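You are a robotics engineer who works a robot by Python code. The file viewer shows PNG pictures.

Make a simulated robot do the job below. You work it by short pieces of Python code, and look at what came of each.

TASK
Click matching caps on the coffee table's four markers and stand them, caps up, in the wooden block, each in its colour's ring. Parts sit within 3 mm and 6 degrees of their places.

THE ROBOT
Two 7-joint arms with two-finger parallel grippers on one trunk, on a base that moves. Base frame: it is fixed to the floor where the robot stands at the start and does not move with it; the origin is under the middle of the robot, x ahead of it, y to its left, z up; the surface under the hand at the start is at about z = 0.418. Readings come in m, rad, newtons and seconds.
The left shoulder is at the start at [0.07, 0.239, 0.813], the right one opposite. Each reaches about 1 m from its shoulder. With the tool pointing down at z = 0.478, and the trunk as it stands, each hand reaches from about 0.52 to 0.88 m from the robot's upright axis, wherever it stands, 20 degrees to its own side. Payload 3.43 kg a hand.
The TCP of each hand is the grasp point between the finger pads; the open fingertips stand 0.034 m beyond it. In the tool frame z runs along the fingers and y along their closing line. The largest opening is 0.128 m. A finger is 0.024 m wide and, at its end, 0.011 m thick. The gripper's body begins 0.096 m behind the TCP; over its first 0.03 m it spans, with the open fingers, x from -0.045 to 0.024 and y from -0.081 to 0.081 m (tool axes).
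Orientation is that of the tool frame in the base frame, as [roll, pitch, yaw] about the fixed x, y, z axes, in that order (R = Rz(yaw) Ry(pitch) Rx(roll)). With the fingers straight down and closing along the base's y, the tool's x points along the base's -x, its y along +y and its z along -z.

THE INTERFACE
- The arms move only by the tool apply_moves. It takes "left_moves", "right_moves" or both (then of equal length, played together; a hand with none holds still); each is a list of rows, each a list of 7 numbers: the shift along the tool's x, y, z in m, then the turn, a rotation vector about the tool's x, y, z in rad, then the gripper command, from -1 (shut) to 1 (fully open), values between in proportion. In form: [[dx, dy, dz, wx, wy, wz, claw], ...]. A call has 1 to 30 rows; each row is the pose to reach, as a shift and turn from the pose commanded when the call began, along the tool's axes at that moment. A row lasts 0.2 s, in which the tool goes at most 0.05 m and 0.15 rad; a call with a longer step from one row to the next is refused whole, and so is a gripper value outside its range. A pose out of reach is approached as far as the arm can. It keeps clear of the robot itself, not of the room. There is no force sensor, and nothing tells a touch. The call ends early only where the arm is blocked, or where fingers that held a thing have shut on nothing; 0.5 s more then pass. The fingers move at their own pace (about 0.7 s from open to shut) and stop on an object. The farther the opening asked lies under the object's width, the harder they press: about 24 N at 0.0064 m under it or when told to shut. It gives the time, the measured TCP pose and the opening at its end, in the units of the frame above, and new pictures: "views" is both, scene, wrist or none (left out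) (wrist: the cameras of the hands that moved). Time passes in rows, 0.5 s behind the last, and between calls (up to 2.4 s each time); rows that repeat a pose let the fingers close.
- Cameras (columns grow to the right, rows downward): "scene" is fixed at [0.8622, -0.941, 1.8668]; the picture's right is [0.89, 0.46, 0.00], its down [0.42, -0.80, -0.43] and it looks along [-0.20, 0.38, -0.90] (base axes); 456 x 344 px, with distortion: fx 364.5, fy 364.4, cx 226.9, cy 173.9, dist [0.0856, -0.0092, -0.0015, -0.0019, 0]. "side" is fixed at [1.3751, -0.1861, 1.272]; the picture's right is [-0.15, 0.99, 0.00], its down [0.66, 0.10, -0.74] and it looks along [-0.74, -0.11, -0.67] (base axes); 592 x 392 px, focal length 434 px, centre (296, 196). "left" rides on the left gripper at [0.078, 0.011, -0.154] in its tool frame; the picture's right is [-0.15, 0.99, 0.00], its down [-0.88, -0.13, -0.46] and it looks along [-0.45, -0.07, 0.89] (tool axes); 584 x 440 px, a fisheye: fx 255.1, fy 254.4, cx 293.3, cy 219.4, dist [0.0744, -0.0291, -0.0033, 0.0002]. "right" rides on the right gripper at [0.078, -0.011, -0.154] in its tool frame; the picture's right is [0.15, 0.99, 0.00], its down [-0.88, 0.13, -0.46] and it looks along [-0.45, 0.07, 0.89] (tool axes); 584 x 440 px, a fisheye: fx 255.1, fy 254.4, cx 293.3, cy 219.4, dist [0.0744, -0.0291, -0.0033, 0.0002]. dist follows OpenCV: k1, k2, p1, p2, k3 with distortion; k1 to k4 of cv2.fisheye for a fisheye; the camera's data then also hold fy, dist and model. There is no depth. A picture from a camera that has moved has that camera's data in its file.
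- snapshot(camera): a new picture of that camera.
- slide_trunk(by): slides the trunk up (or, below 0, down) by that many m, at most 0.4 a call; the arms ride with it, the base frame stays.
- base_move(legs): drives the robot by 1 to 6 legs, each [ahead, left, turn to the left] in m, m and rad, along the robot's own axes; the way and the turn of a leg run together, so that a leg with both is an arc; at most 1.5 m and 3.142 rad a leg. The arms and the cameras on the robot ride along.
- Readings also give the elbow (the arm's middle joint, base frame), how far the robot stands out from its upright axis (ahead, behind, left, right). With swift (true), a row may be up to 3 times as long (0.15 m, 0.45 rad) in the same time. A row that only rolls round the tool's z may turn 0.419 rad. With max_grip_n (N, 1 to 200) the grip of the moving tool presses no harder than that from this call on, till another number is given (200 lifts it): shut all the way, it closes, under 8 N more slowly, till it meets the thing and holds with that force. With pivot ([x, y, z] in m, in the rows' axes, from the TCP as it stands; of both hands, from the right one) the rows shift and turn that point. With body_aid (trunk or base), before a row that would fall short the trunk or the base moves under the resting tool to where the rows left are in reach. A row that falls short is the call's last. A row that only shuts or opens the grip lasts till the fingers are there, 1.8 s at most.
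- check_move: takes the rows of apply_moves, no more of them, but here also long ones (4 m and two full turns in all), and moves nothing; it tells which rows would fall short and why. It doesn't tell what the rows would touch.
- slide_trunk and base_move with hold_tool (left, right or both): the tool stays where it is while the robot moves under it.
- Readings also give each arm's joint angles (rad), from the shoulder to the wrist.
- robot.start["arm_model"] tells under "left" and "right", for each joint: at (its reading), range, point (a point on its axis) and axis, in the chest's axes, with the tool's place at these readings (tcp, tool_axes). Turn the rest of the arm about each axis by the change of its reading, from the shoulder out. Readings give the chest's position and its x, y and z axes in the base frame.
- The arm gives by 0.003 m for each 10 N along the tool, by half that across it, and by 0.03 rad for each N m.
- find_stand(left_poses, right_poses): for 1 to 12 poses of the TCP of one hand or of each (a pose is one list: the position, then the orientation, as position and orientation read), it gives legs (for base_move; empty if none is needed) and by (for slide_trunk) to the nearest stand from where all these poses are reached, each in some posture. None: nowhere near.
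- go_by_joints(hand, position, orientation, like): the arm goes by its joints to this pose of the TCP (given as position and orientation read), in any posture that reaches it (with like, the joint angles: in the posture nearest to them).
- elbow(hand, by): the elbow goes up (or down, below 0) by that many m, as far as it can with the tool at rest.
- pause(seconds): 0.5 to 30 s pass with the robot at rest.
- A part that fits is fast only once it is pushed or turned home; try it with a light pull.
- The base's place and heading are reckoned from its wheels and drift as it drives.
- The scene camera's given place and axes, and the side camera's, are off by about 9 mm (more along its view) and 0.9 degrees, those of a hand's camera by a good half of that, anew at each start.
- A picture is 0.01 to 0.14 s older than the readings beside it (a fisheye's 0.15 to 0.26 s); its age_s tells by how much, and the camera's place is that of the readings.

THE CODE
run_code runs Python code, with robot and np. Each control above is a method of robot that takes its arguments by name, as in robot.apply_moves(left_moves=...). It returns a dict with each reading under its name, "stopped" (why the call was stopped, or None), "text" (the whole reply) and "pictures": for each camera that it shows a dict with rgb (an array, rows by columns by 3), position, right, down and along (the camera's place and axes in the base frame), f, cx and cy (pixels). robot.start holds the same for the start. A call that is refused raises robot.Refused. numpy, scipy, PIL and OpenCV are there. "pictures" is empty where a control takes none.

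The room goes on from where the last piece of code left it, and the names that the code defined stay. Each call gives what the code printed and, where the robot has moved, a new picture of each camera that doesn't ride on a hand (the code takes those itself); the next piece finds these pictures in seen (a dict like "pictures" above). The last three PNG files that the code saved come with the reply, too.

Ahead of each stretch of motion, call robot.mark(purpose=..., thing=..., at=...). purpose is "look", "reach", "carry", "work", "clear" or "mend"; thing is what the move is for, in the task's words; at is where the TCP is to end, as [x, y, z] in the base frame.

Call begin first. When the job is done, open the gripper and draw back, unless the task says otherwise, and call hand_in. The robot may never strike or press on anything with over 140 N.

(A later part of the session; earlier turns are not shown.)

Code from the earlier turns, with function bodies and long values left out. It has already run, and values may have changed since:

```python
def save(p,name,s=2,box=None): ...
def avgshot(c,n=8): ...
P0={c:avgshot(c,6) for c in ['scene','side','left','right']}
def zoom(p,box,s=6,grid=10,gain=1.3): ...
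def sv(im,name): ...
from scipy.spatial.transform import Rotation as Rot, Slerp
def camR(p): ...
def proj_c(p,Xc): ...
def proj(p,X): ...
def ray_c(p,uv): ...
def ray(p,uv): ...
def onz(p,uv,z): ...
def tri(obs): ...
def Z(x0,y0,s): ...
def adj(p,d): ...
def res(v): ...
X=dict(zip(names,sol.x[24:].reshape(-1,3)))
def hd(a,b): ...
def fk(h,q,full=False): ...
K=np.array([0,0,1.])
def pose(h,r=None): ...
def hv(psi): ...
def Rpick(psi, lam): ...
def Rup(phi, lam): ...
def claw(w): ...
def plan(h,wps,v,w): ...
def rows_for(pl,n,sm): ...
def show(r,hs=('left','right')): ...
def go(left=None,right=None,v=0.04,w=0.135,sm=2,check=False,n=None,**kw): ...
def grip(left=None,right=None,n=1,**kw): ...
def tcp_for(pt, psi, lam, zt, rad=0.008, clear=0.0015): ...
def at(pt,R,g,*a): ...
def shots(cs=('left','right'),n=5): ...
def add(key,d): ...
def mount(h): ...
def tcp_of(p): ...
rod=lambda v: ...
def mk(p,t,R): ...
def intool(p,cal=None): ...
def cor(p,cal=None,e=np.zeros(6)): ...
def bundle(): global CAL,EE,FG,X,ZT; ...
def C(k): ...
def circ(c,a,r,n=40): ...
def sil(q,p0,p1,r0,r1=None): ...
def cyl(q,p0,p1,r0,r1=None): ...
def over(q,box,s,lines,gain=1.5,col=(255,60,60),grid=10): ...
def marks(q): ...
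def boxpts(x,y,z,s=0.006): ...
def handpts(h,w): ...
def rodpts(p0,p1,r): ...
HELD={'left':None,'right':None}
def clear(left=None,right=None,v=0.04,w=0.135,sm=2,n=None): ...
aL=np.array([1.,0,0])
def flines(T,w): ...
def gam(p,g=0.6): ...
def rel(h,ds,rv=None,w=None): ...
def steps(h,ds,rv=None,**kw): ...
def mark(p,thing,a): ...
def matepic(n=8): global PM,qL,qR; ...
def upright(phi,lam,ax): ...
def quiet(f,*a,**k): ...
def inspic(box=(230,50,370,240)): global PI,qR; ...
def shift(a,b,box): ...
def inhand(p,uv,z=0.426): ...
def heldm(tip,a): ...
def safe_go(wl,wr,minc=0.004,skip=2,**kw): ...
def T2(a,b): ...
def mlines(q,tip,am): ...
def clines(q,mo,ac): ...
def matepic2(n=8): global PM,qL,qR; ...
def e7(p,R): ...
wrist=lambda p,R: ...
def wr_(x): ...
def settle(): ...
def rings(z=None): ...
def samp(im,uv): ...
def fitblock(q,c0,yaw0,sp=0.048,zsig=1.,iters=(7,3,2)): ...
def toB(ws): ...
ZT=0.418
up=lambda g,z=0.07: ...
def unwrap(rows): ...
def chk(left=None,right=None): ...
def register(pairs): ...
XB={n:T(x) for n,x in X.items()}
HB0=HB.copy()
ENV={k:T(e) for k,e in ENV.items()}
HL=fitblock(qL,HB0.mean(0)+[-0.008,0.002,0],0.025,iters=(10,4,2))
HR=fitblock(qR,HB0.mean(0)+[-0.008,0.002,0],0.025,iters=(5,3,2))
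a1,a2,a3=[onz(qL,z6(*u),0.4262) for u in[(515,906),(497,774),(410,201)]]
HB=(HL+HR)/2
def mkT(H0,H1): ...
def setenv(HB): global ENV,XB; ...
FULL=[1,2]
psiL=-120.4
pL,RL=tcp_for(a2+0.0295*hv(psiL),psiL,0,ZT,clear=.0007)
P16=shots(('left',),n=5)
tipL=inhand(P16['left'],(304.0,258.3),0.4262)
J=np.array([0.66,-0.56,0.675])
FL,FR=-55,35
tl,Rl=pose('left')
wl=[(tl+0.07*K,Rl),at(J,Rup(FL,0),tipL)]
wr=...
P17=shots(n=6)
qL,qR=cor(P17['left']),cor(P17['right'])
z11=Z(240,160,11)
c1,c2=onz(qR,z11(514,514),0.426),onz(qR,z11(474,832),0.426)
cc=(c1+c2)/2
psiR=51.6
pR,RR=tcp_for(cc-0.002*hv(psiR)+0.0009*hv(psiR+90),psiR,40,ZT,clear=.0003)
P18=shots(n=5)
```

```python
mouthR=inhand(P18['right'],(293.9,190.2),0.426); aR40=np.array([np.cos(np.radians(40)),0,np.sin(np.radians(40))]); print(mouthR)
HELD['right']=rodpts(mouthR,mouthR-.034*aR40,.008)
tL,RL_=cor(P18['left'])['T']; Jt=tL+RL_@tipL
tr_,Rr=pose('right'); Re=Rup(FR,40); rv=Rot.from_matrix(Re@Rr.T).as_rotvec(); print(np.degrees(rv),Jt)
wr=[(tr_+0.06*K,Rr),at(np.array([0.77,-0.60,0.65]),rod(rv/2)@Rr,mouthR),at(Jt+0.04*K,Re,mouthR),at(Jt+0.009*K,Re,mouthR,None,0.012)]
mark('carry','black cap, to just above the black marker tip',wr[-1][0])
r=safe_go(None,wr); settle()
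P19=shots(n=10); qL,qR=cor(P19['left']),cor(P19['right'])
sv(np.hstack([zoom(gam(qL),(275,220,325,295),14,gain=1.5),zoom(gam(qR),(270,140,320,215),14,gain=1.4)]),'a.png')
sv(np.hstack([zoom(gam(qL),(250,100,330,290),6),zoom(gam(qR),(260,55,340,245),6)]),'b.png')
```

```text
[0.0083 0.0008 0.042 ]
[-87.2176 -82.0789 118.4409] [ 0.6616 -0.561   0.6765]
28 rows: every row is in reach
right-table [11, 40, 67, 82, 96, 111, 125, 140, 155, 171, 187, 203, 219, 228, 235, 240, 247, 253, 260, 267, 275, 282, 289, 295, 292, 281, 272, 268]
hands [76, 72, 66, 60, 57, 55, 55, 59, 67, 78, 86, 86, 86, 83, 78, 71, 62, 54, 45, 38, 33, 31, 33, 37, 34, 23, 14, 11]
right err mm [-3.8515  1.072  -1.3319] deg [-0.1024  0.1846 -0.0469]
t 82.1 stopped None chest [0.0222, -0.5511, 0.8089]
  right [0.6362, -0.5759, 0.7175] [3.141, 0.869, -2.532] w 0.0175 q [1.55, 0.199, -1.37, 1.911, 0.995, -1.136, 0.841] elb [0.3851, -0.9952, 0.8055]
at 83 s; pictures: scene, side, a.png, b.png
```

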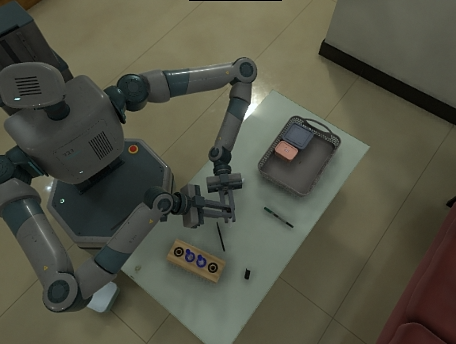

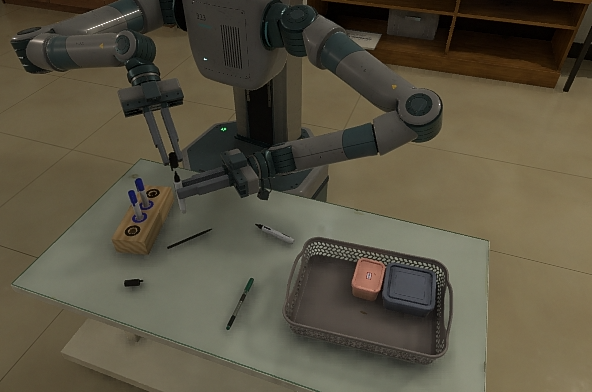

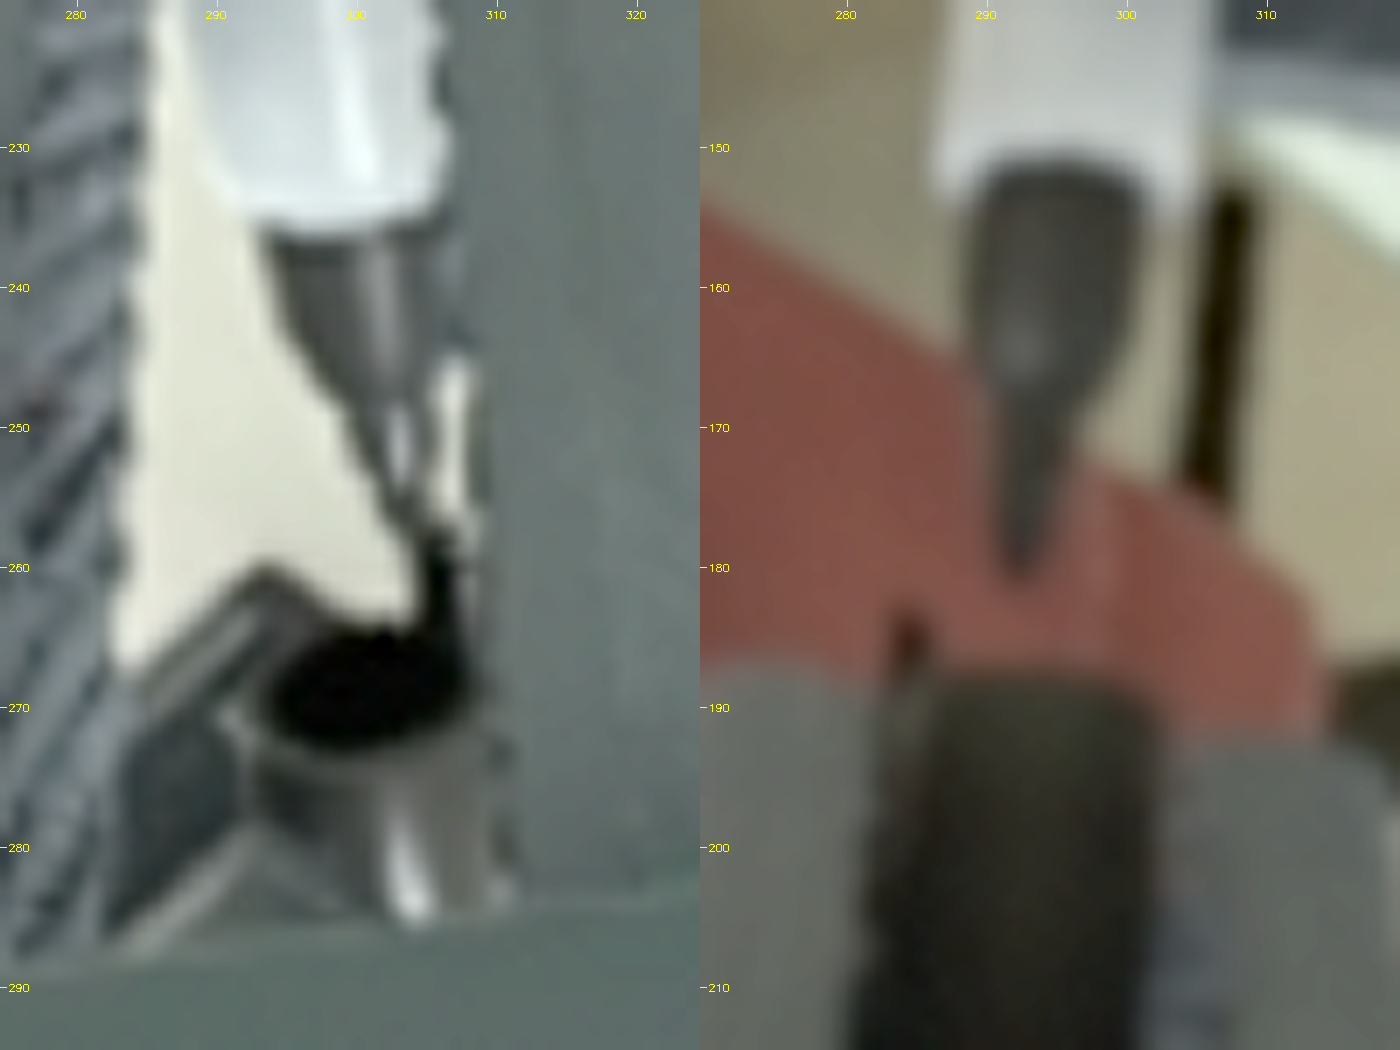

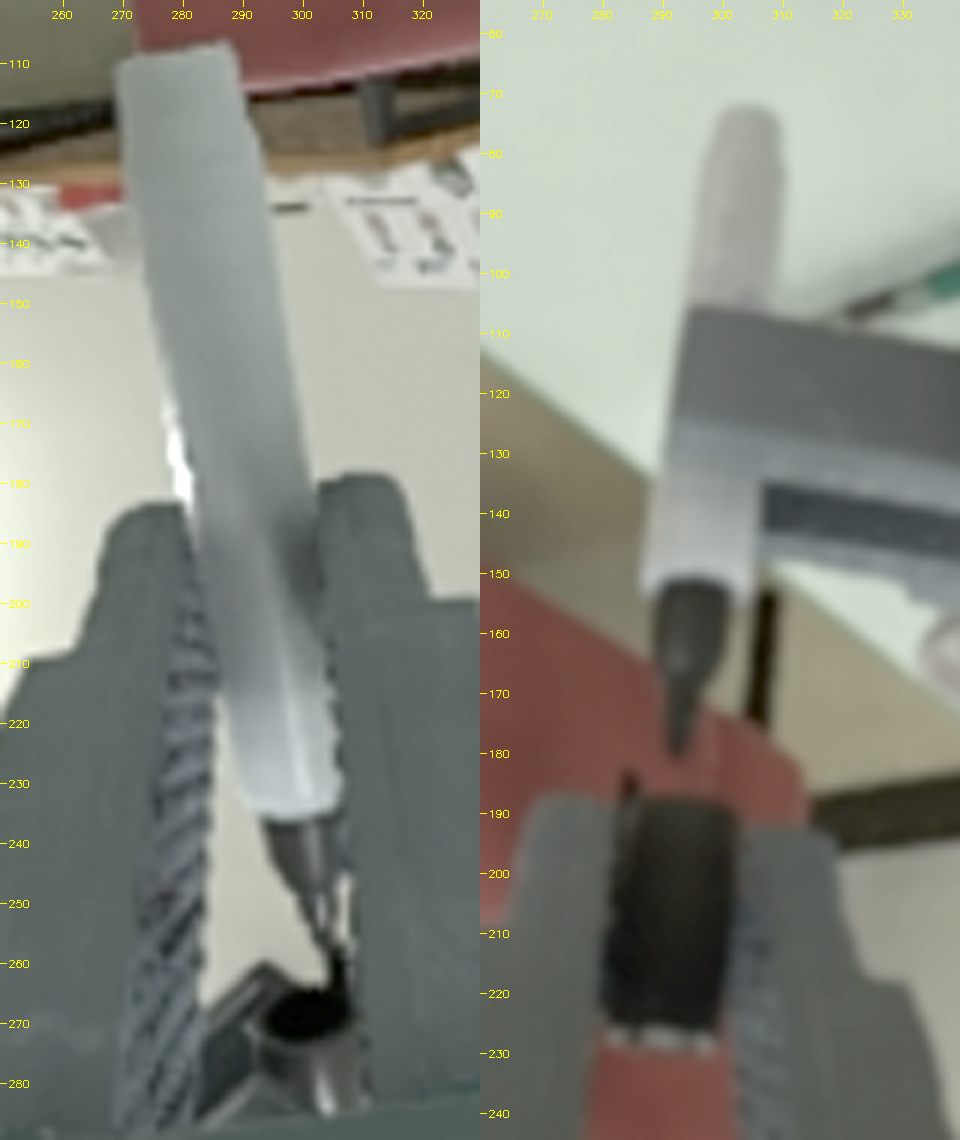

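```python
zl=Z(275,220,14); zr=Z(220,140,14)
tip=T2((304.0,258.3),zr(1017,588)); tail=T2((278.5,107.5),(304,75.5)); mo=T2(zl(366,689),(293.5,190.6))
am=(tail-tip)/np.linalg.norm(tail-tip); tR,RR_=qR['T']; print('am',am,'ac',RR_@aR40,'mo-tip',(mo-tip)*1000,RR_.T@(mo-tR))
d=(tip+0.015*am-mo)*[1,1,0]; gap=mo[2]-tip[2]; print(d,gap)
assert np.linalg.norm(d)<0.007 and 0.005<gap<0.014
mark('work','black cap onto the black marker',pose('right')[0]+d-(gap+0.009)*K)
r=steps('right',[0.7*d-0.003*K,d-0.008*K,d-(gap+0.005)*K,d-(gap+0.009)*K]); settle()
PM=shots(n=10); qL,qR=cor(PM['left']),cor(PM['right'])
sv(np.hstack([zoom(gam(qL),(275,220,325,295),14,gain=1.5),zoom(gam(qR),(270,150,320,225),14,gain=1.4)]),'a.png')
```

```text
res [0.0766 0.1714] [-0.0813 -0.1695]
  res [0.2632 0.1842] [ 0.0361 -0.1987]
  res [0.1009 0.2584] [-0.1378 -0.2572]
am [ 0.004  -0.0092 -0.9999] ac [-0.0023 -0.0021 -1.    ] mo-tip [-4.5149 -0.9694  9.5552] [0.0089 0.0002 0.04  ]
[ 0.0046  0.0008 -0.    ] 0.00955524937402541
left moved [0.  0.  0.1] rot [-0.0026 -0.001   0.0573] w 0.0146
right moved [  5.6   2.1 -17.3] rot [ 0.0959 -0.0728 -0.0135] w 0.0175
t 83.7 None
at 84 s; pictures: scene, side, a.png
```

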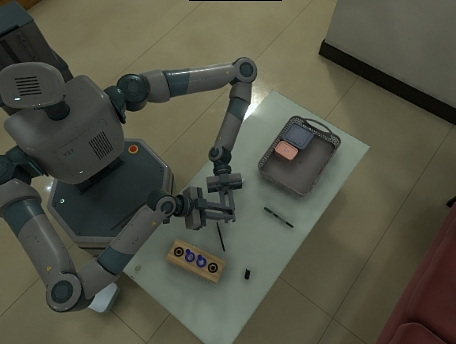

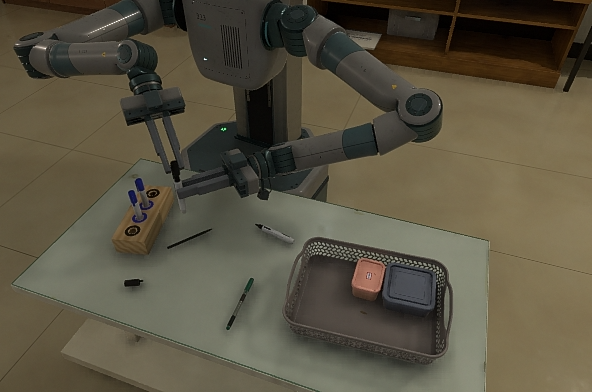

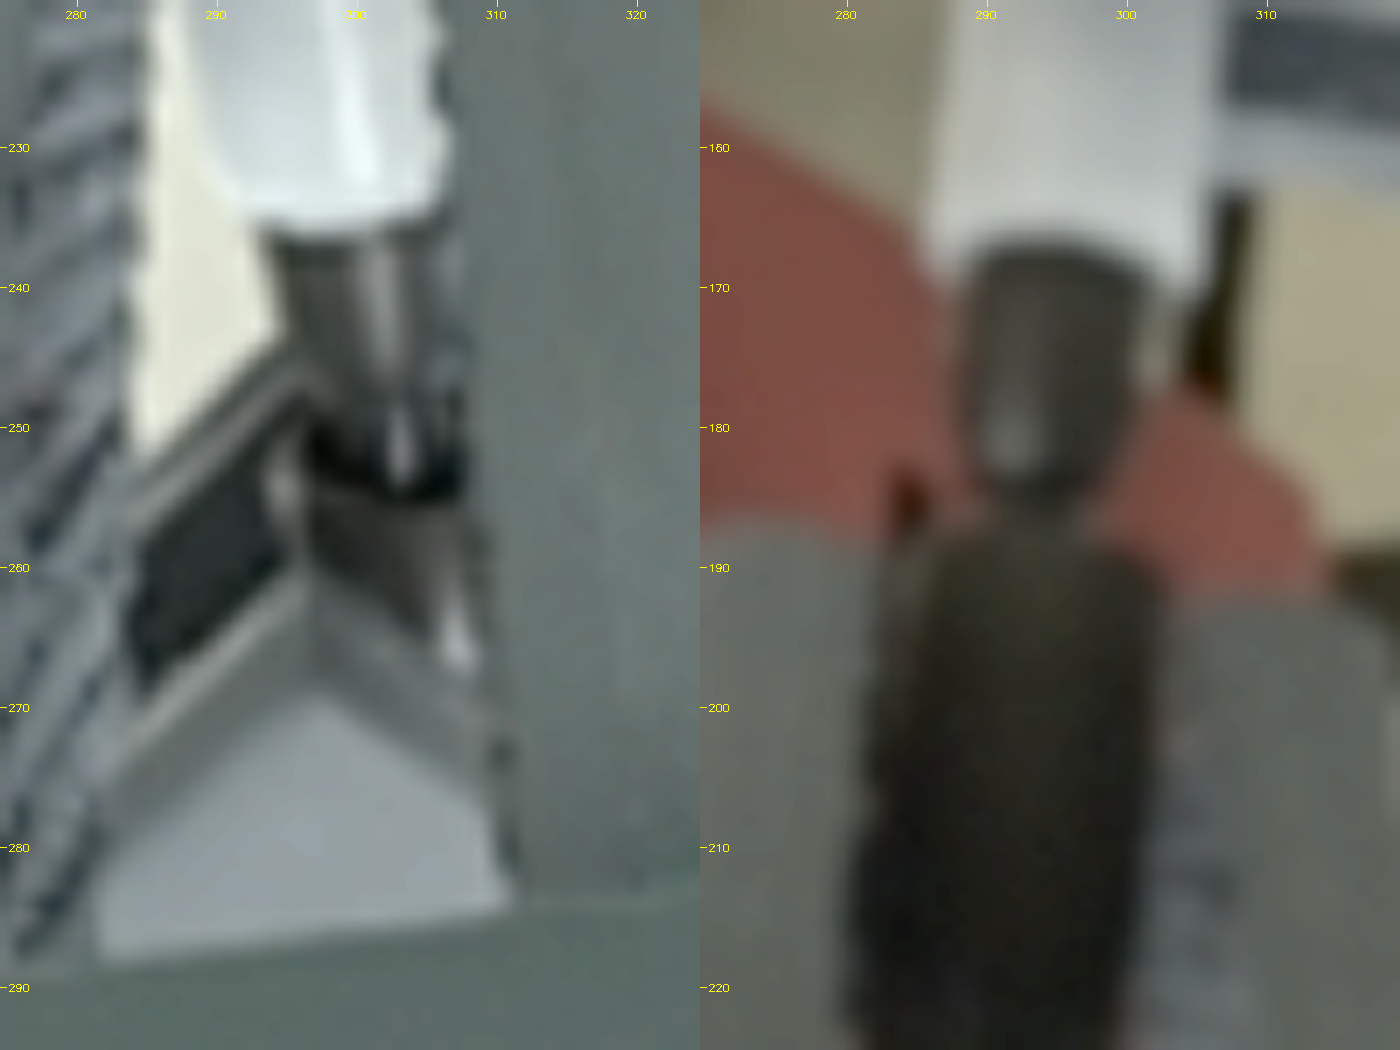

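```python
sh=T2((299.9,232.6),(295.4,169.3)); mo=T2((304.1,251.7),(293.5,190.6)); print((mo-sh)*1000)
d=-0.0007*hv(FL+90)-0.0003*hv(FR+90); g=float(np.clip(mo[2]-sh[2],0.018,0.0195))
mark('work','press the black cap home',pose('right')[0]+d-(g+0.004)*K)
r=steps('right',[d-z*K for z in(0.002,0.006,0.010,0.014,g,g+0.0045,g+0.0088)])
matepic(); PMb=PM
```

```text
res [-0.3165 -0.5875] [0.2066 0.6009]
  res [-0.1833 -0.4415] [0.2032 0.4412]
[ 0.4964  1.0365 18.8452]
left moved [-1.2 -0.6 -4. ] rot [0.5733 0.3349 0.1027] w 0.0146
right moved [ -1.5  -2.2 -22. ] rot [ 0.3903 -0.3569  0.1399] w 0.0175
t 85.9 None
at 86 s; pictures: scene, side, a.png
```

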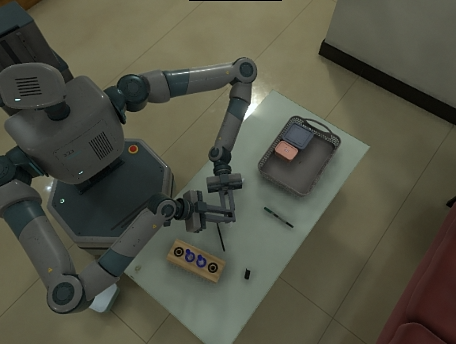

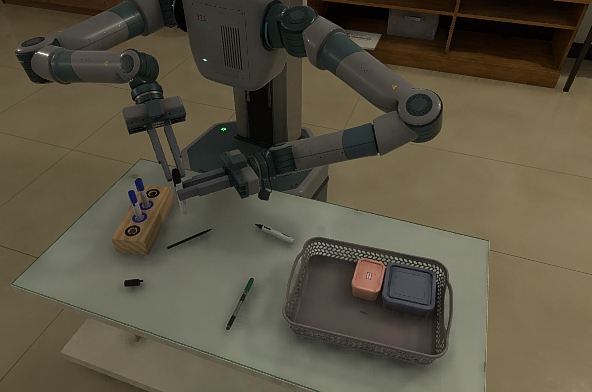

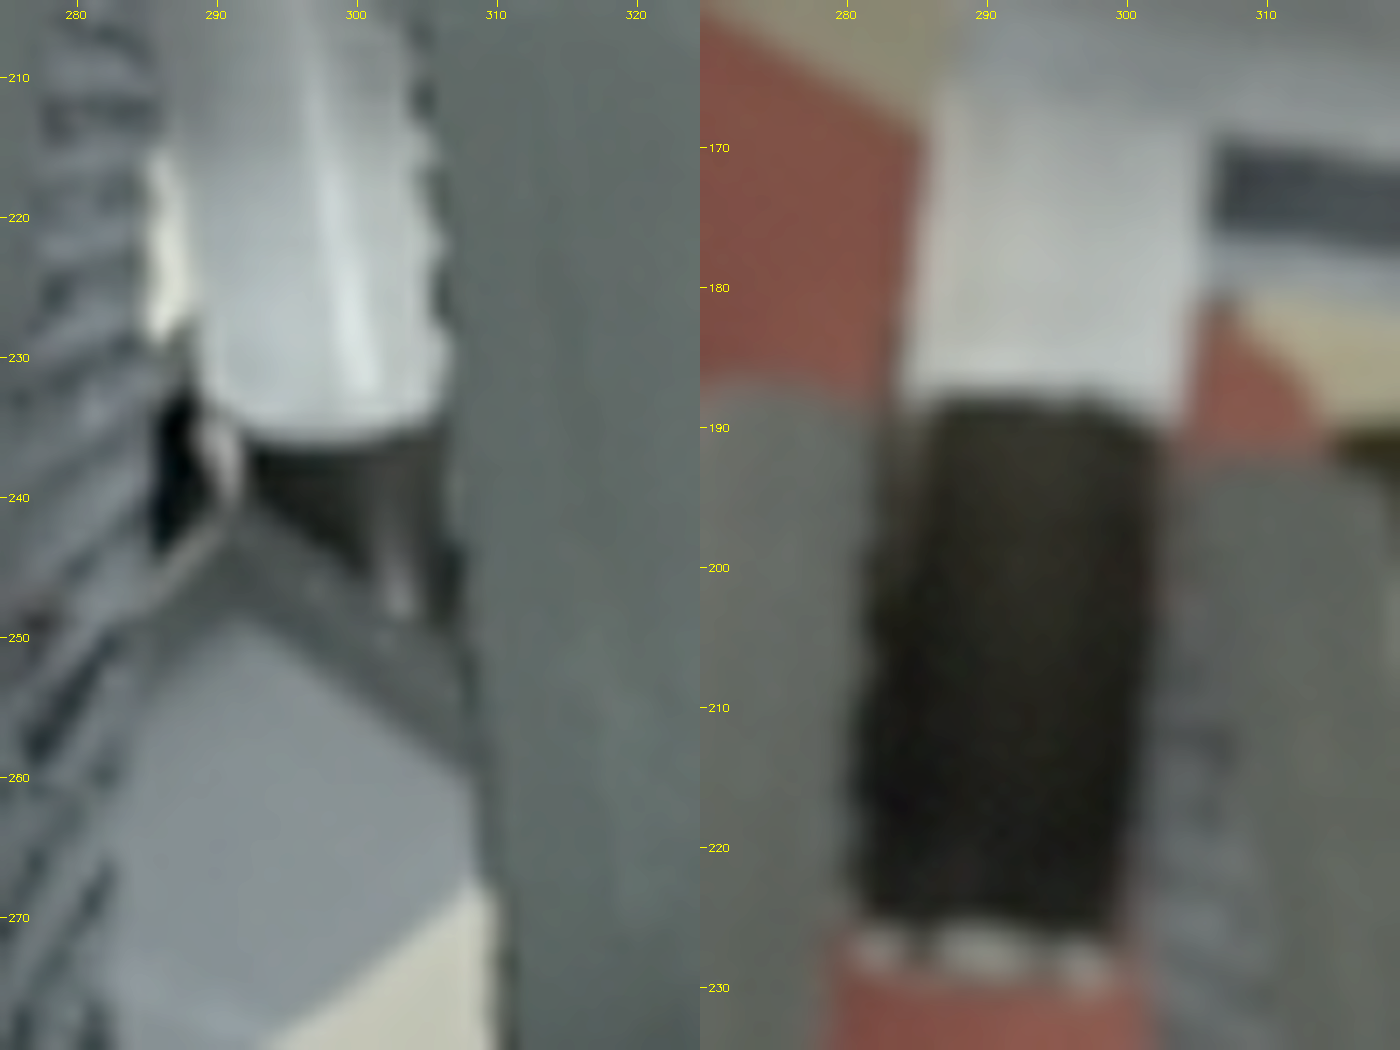

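```python
mark('work','light pull on the black cap',pose('right')[0]+0.005*K)
r=steps('right',[0.006*K,0.0118*K])
matepic()
print('cap vs marker shift px',shift(PMb['left'],PM['left'],(287,243,305,275)),shift(PMb['right'],PM['right'],(303,160,330,182)))
```

```text
left moved [ 1.4 -0.4  6.6] rot [-0.6135 -0.3536 -0.2745] w 0.0146
right moved [1.3 0.3 3.7] rot [-0.479   0.2245  0.028 ] w 0.0175
t 86.8 None
cap vs marker shift px [0.1537 0.011 ] [0.0398 0.4732]
at 87 s; pictures: scene, side, a.png
```

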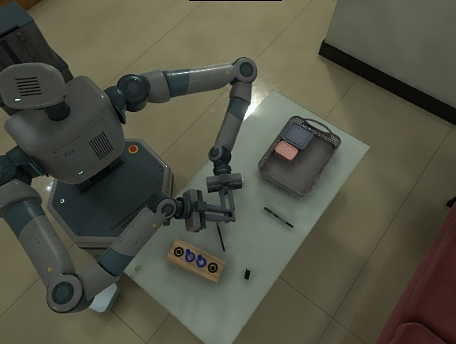

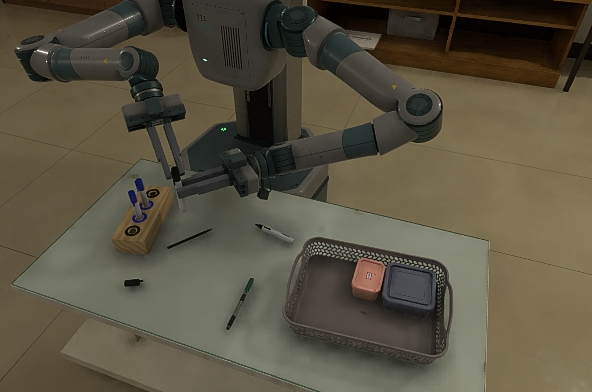

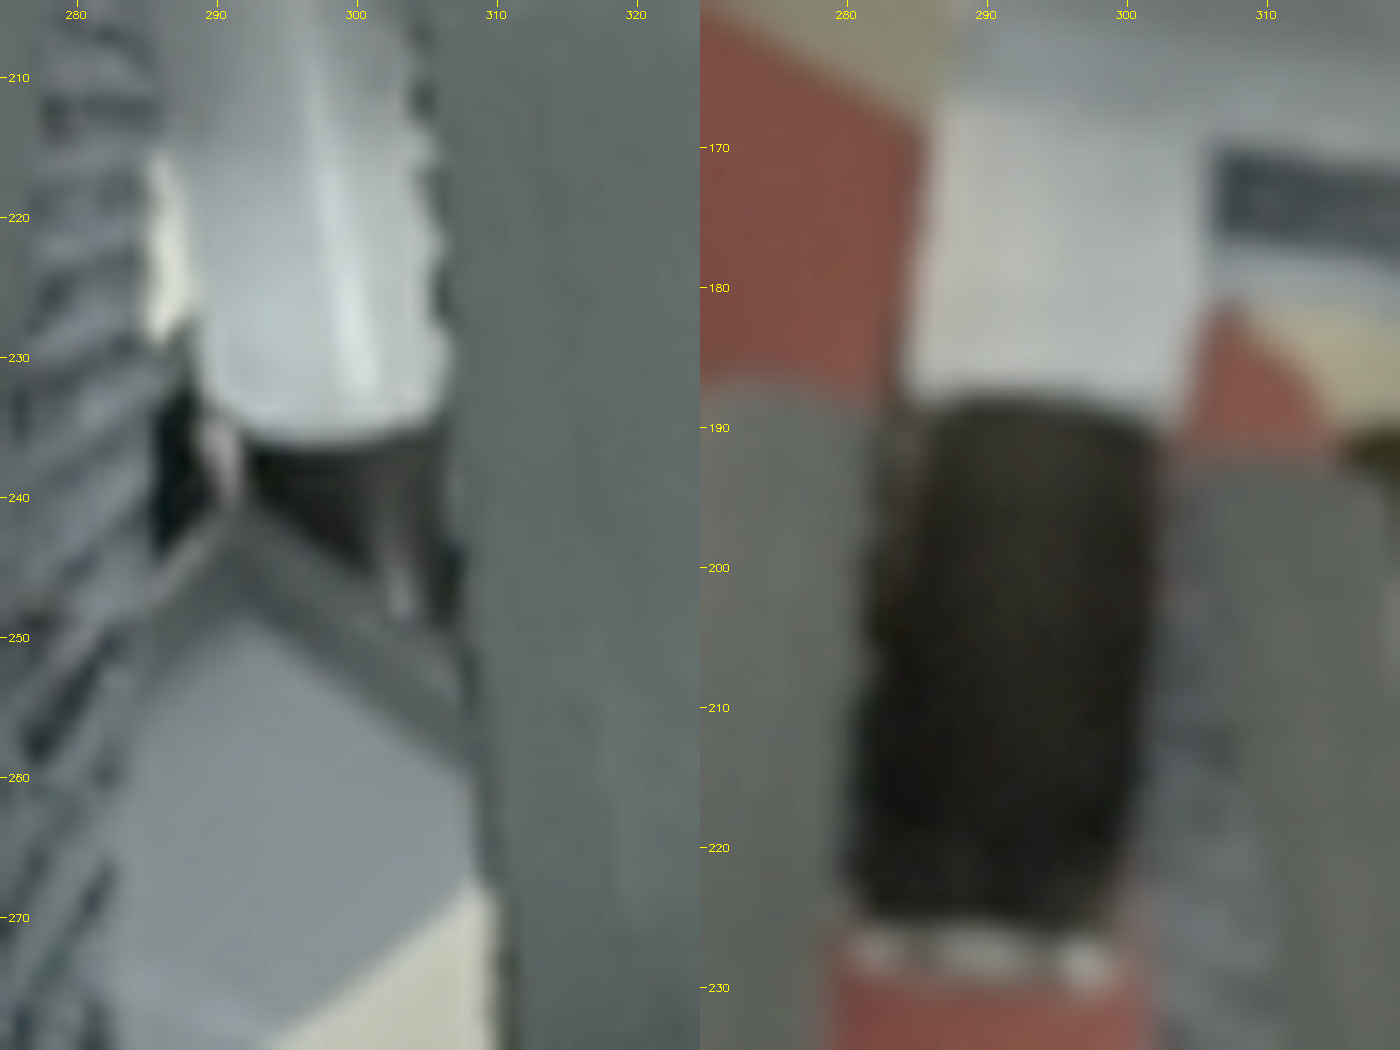

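```python
mark('clear','let go of the capped black marker (left hand)',pose('left')[0])
r=grip(left=0.045)
P20=shots(n=8); qL,qR=cor(P20['left']),cor(P20['right'])
sv(np.hstack([over(qL,(250,95,330,275),7,[]),over(qR,(260,75,340,255),7,[],gain=1.2)]),'b.png')
```

```text
t 87.4 stopped None chest [0.0215, -0.552, 0.8067]
  left [0.6469, -0.5389, 0.619] [-1.559, 1.566, -2.518] w 0.0448 q [1.161, 1.236, -1.707, 2.278, -0.948, -0.583, 2.14] elb [0.4451, -0.0337, 0.7319]
  right [0.6406, -0.5752, 0.6846] [3.141, 0.872, -2.534] w 0.0175 q [1.508, 0.201, -1.408, 1.906, 0.939, -1.101, 0.846] elb [0.3871, -0.9959, 0.7815]
at 87 s; pictures: scene, side, b.png
```

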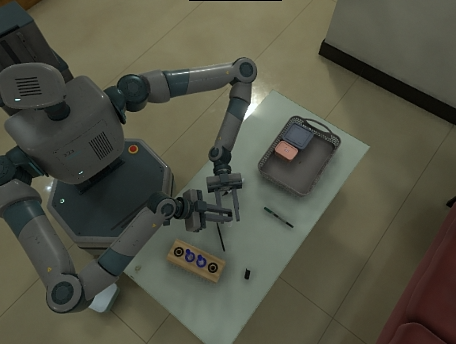

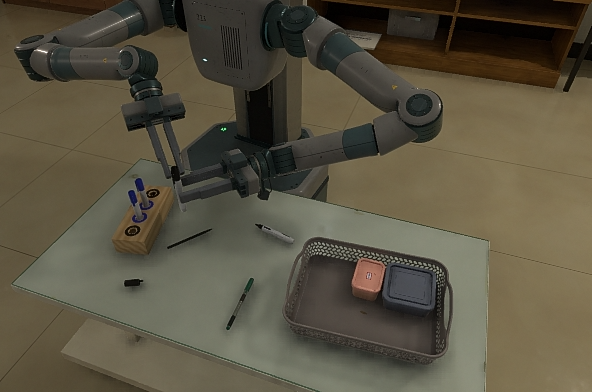

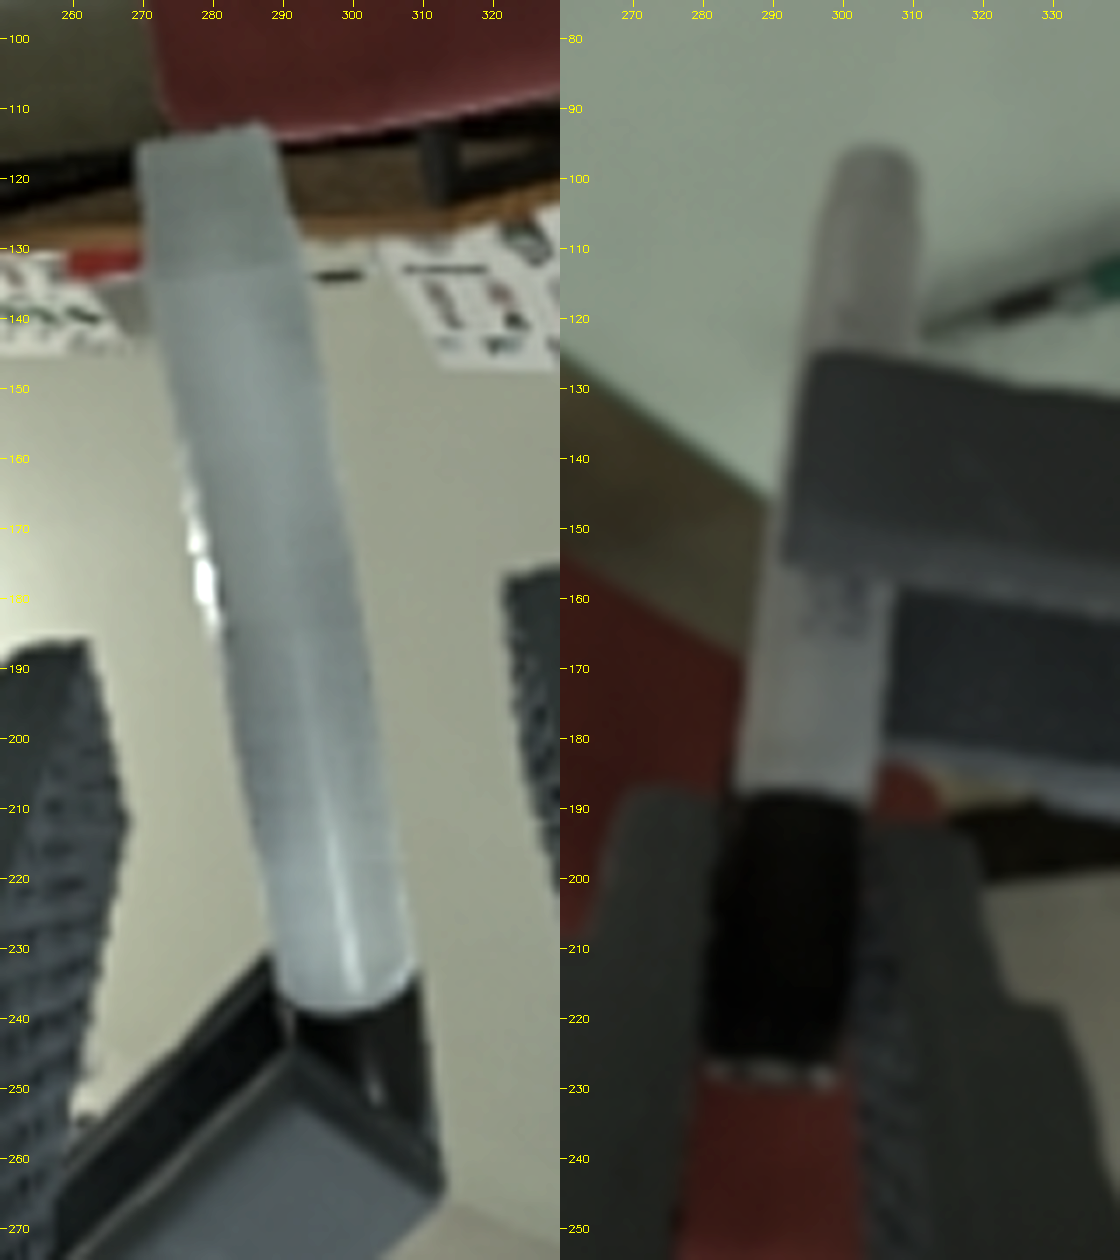

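```python
tail=T2((278.5,113.5),(304.8,99.1)); sh=T2((299.1,234.5),(293.8,190.6)); tR,RR_=qR['T']
fc=proj(qL,tR+RR_@np.array([.0116,.0092,.034]))[0]; print('finger corner model',fc,'seen (291.9,243.8)',np.linalg.norm(tail-sh))
tailR=RR_.T@(tail+0.0006*np.clip(fc[0]-291.9,-2,2)*hv(FR)-tR); axR=RR_.T@(tail-sh); axR/=np.linalg.norm(axR); print(tailR,axR,aR40)
RI=upright(20,40,axR); HELD['left']=None; HELD['right']=rodpts(tailR,tailR-0.13*axR,.0085)
tl,Rl=pose('left'); tr_,Rr=pose('right')
psiL=float(hd(XB['K1tip'],XB['K1tail'])[0]); pL,RL=tcp_for(XB['K1tip']+0.056*hv(psiL),psiL,0,ZT,clear=.001); print(psiL,pL)
wl=[(tl-0.04*hv(FL),Rl,0.045,0.018),(pL+0.09*K,RL),(pL+0.06*K,RL,None,0.015)]
wr=[(tr_+0.008*hv(FL),Rr,None,0.004),at(HB[0]+[0.0,0.05,0.06],RI,tailR,None,0.025),at(HB[0]+0.04*K,RI,tailR,None,0.02),at(HB[0]+0.009*K,RI,tailR,None,0.012)]
mark('carry','capped black marker to the near black ring',wr[-1][0])
r=safe_go(wl,wr); settle()
P21=shots(n=8); qL,qR=cor(P21['left']),cor(P21['right']); t,R=qR['T']; tl_=t+R@tailR; ax=R@axR
H=fitblock(qR,HB.mean(0),0.035); print('hole-tail',(H[0]-tl_)*1000,ax)
sv(over(qR,(220,50,400,240),6,[circ(tl_,ax,.0066)]+[circ(h,K,.0193) for h in H],gain=1.3),'a.png')
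sv(over(qL,(220,80,380,290),6,mlines(qL,XB['K1tip']+0.001*K,hv(psiL))),'b.png')
```

```text
res [1.0172 0.8622] [ 0.1421 -0.9087]
  res [0.4862 1.1219] [-0.4276 -1.1302]
finger corner model [293.6262 244.6256] seen (291.9,243.8) 0.09649691067775344
[0.083  0.0008 0.1024] [0.7647 0.0072 0.6443] [0.766  0.     0.6428]
67.7 [ 0.576  -0.3691  0.453 ]
20 rows: every row is in reach
right-table [138, 138, 138, 136, 133, 130, 127, 124, 121, 118, 115, 112, 107, 101, 95, 88, 79, 70, 62, 60]
right-block [130, 128, 126, 120, 110, 101, 92, 83, 76, 69, 64, 61, 56, 50, 44, 37, 28, 19, 11, 9]
right-m2 [145, 145, 145, 146, 131, 113, 97, 81, 67, 57, 51, 47, 43, 36, 30, 29, 30, 30, 30, 30]
hands [13, 17, 30, 40, 51, 66, 85, 107, 131, 156, 183, 210, 238, 265, 276, 282, 282, 281, 280, 280]
left err mm [-1.5741  0.1918 -0.2   ] deg [-0.1407 -0.0409 -0.0336]
right err mm [ 0.4647 -1.6465  0.0285] deg [-0.0569 -0.1081  0.5228]
t 93.4 stopped None chest [0.0223, -0.5526, 0.8122]
  left [0.5744, -0.3689, 0.5128] [3.14, 0.002, 1.181] w 0.0448 q [1.866, 1.155, -2.126, 2.211, 1.492, -1.271, -0.576] elb [0.4784, -0.0582, 0.854]
  right [0.4977, -0.7255, 0.6062] [-3.128, 0.872, -2.773] w 0.0175 q [1.323, 0.576, -1.489, 2.466, 0.59, -1.36, 1.199] elb [0.2782, -1.118, 0.7206]
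fit n [41 22 21 23] rms 0.174 yaw 2.09 r [ 0.019  -0.0484] sd [0.0004 0.0002 0.0003]
[[ 0.522  -0.7153  0.469 ]
 [ 0.5699 -0.7135  0.469 ]
 [ 0.6179 -0.7118  0.469 ]
 [ 0.6659 -0.71    0.469 ]]
hole-tail [ 0.8436  1.1279 -8.4784] [ 0.001 -0.002 -1.   ]
at 94 s; pictures: scene, side, a.png, b.png
```

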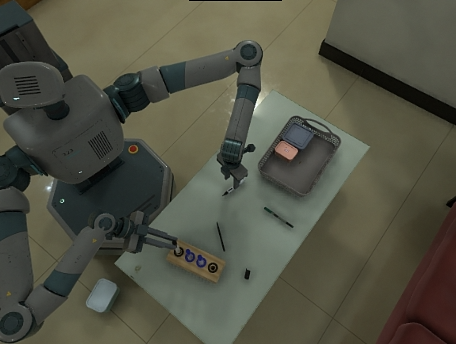

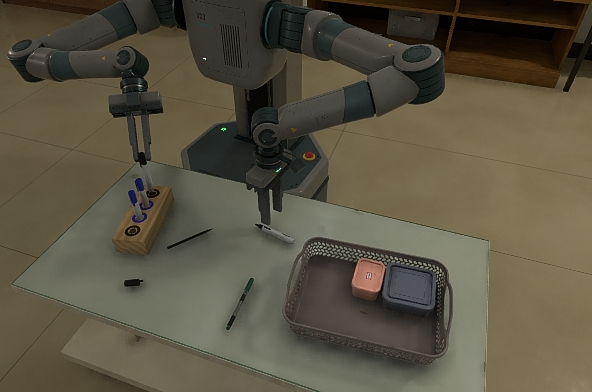

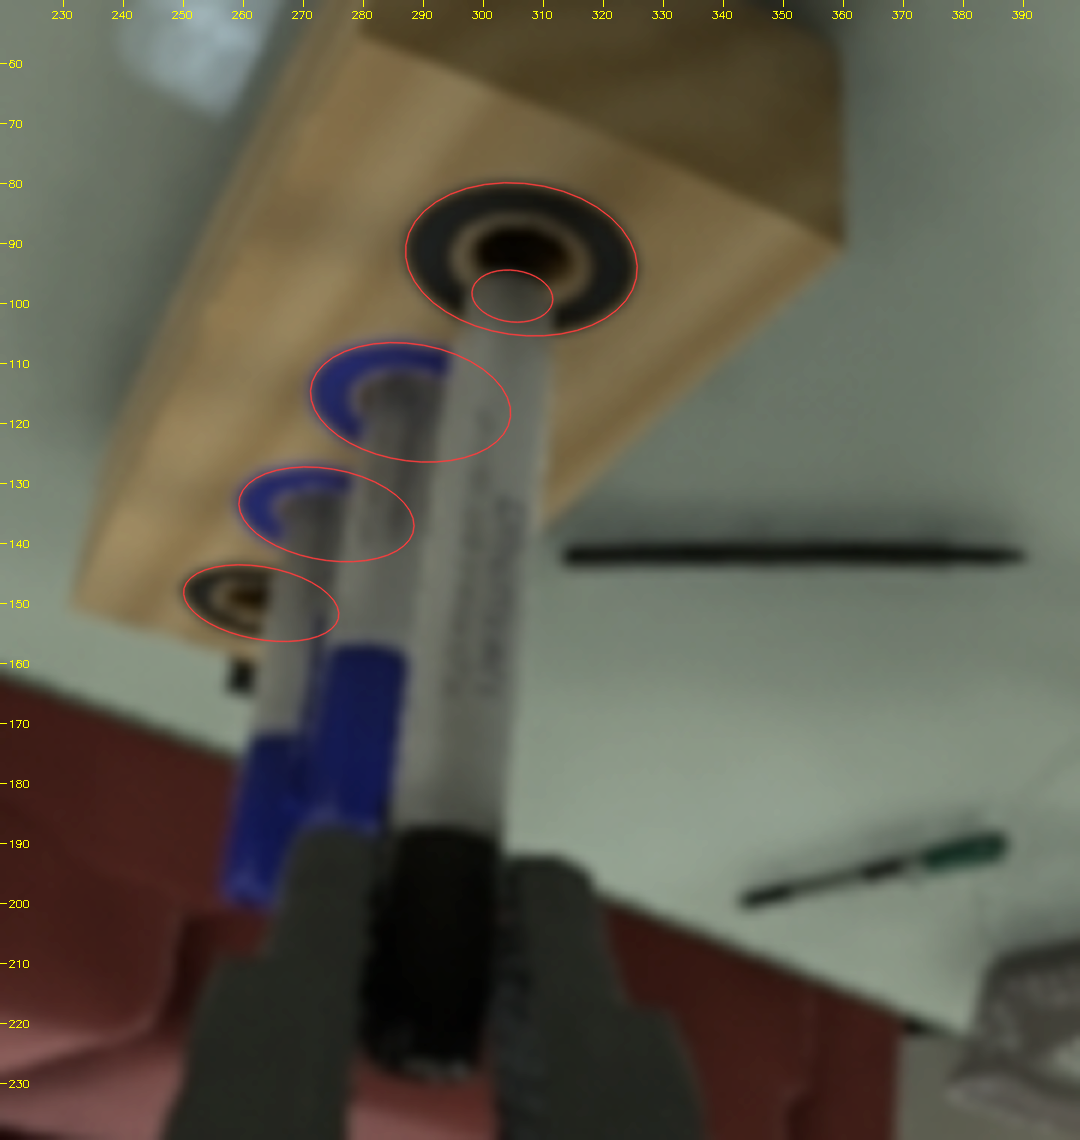

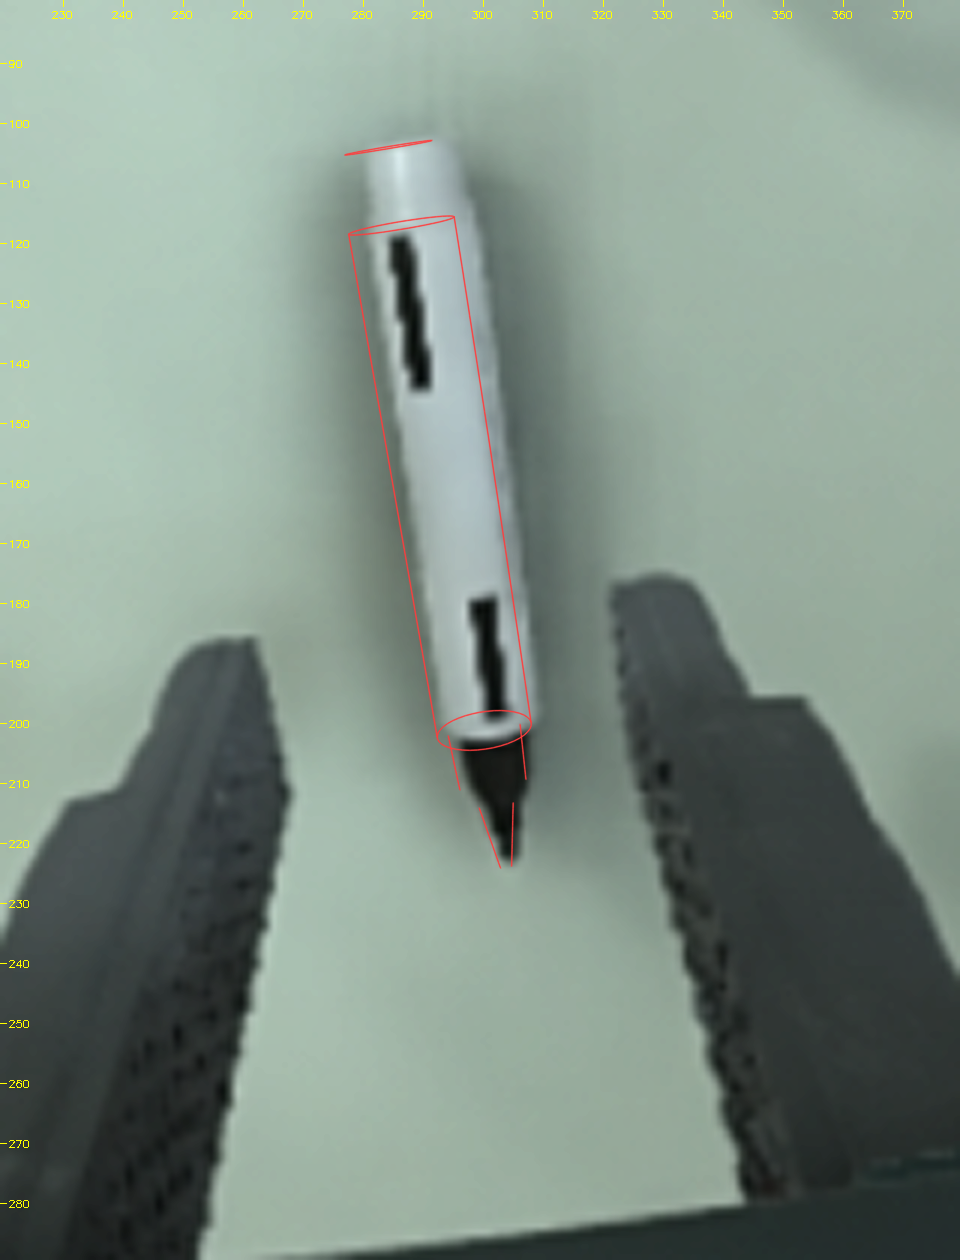

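```python
z6=Z(220,80,6); a1,a2,a3=[onz(qL,z6(*u),0.4262) for u in[(511,866),(494,727),(410,142)]]; print(hd(a1,a3),hd(a2,a3))
psiL=float(hd(a1,a3)[0]); pL,RL=tcp_for(a2+0.0295*hv(psiL),psiL,0,ZT,clear=.0007)
tr_,Rr=pose('right'); d=np.array([0.0006,0.0007,0])
wl=[(pL+0.03*K,RL,0.038),(pL,RL,0.034)]; wr=[(tr_+d-0.004*K,Rr,None,0.004),(tr_+d-0.02*K,Rr,None,0.0065),(tr_+d-0.050*K,Rr,None,0.009)]
go(wl,wr,v=0.02,check=True)
mark('carry','black marker into the near black ring; the left reaches for the last marker',wr[-1][0])
r=go(wl,wr,v=0.02)
inspic((230,70,370,260)); H=fitblock(qR,H.mean(0),0.036); t,R=qR['T']; print('hole-tail',(H[0]-t-R@tailR)*1000)
print('block shift px',shift(P0['side'],PI['side'],(108,226,152,256)),shift(P0['scene'],PI['scene'],(207,255,228,286)))
Pa=shots(('left',),n=3); sv(zoom(Pa['left'],(250,100,340,280),5,gain=1.6),'c.png')
```

```text
(np.float64(66.6), np.float64(0.124)) (np.float64(66.8), np.float64(0.0968))
9 rows: every row is in reach
left err mm [ 1.6784  0.276  -0.6   ] deg [0.1798 0.2714 0.0352]
right err mm [0.  0.5 0.4] deg [-0.0273 -0.1334 -0.0305]
t 96.2 stopped None chest [0.0217, -0.5515, 0.8074]
  left [0.5802, -0.3689, 0.4521] [-3.136, -0.001, 1.163] w 0.0349 q [1.74, 1.119, -2.149, 2.154, 1.389, -1.178, -0.579] elb [0.4921, -0.0728, 0.8287]
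  right [0.4983, -0.7243, 0.5566] [-3.126, 0.874, -2.772] w 0.0175 q [1.234, 0.585, -1.55, 2.435, 0.456, -1.312, 1.189] elb [0.2672, -1.118, 0.6837]
tail [ 0.5221 -0.7159  0.4279] [ 0.0033 -0.002  -1.    ]
fit n [39 22 20 19] rms 0.174 yaw 2.01 r [ 0.0192 -0.0833] sd [0.0005 0.0002 0.0003]
[[ 0.5234 -0.7149  0.4673]
 [ 0.5713 -0.7133  0.4673]
 [ 0.6193 -0.7116  0.4673]
 [ 0.6673 -0.7099  0.4673]]
hole-tail [ 1.2456  0.9554 39.4473]
block shift px [-0.3607  0.2135] [0.1264 0.2701]
at 96 s; pictures: scene, side, a.png, c.png
```

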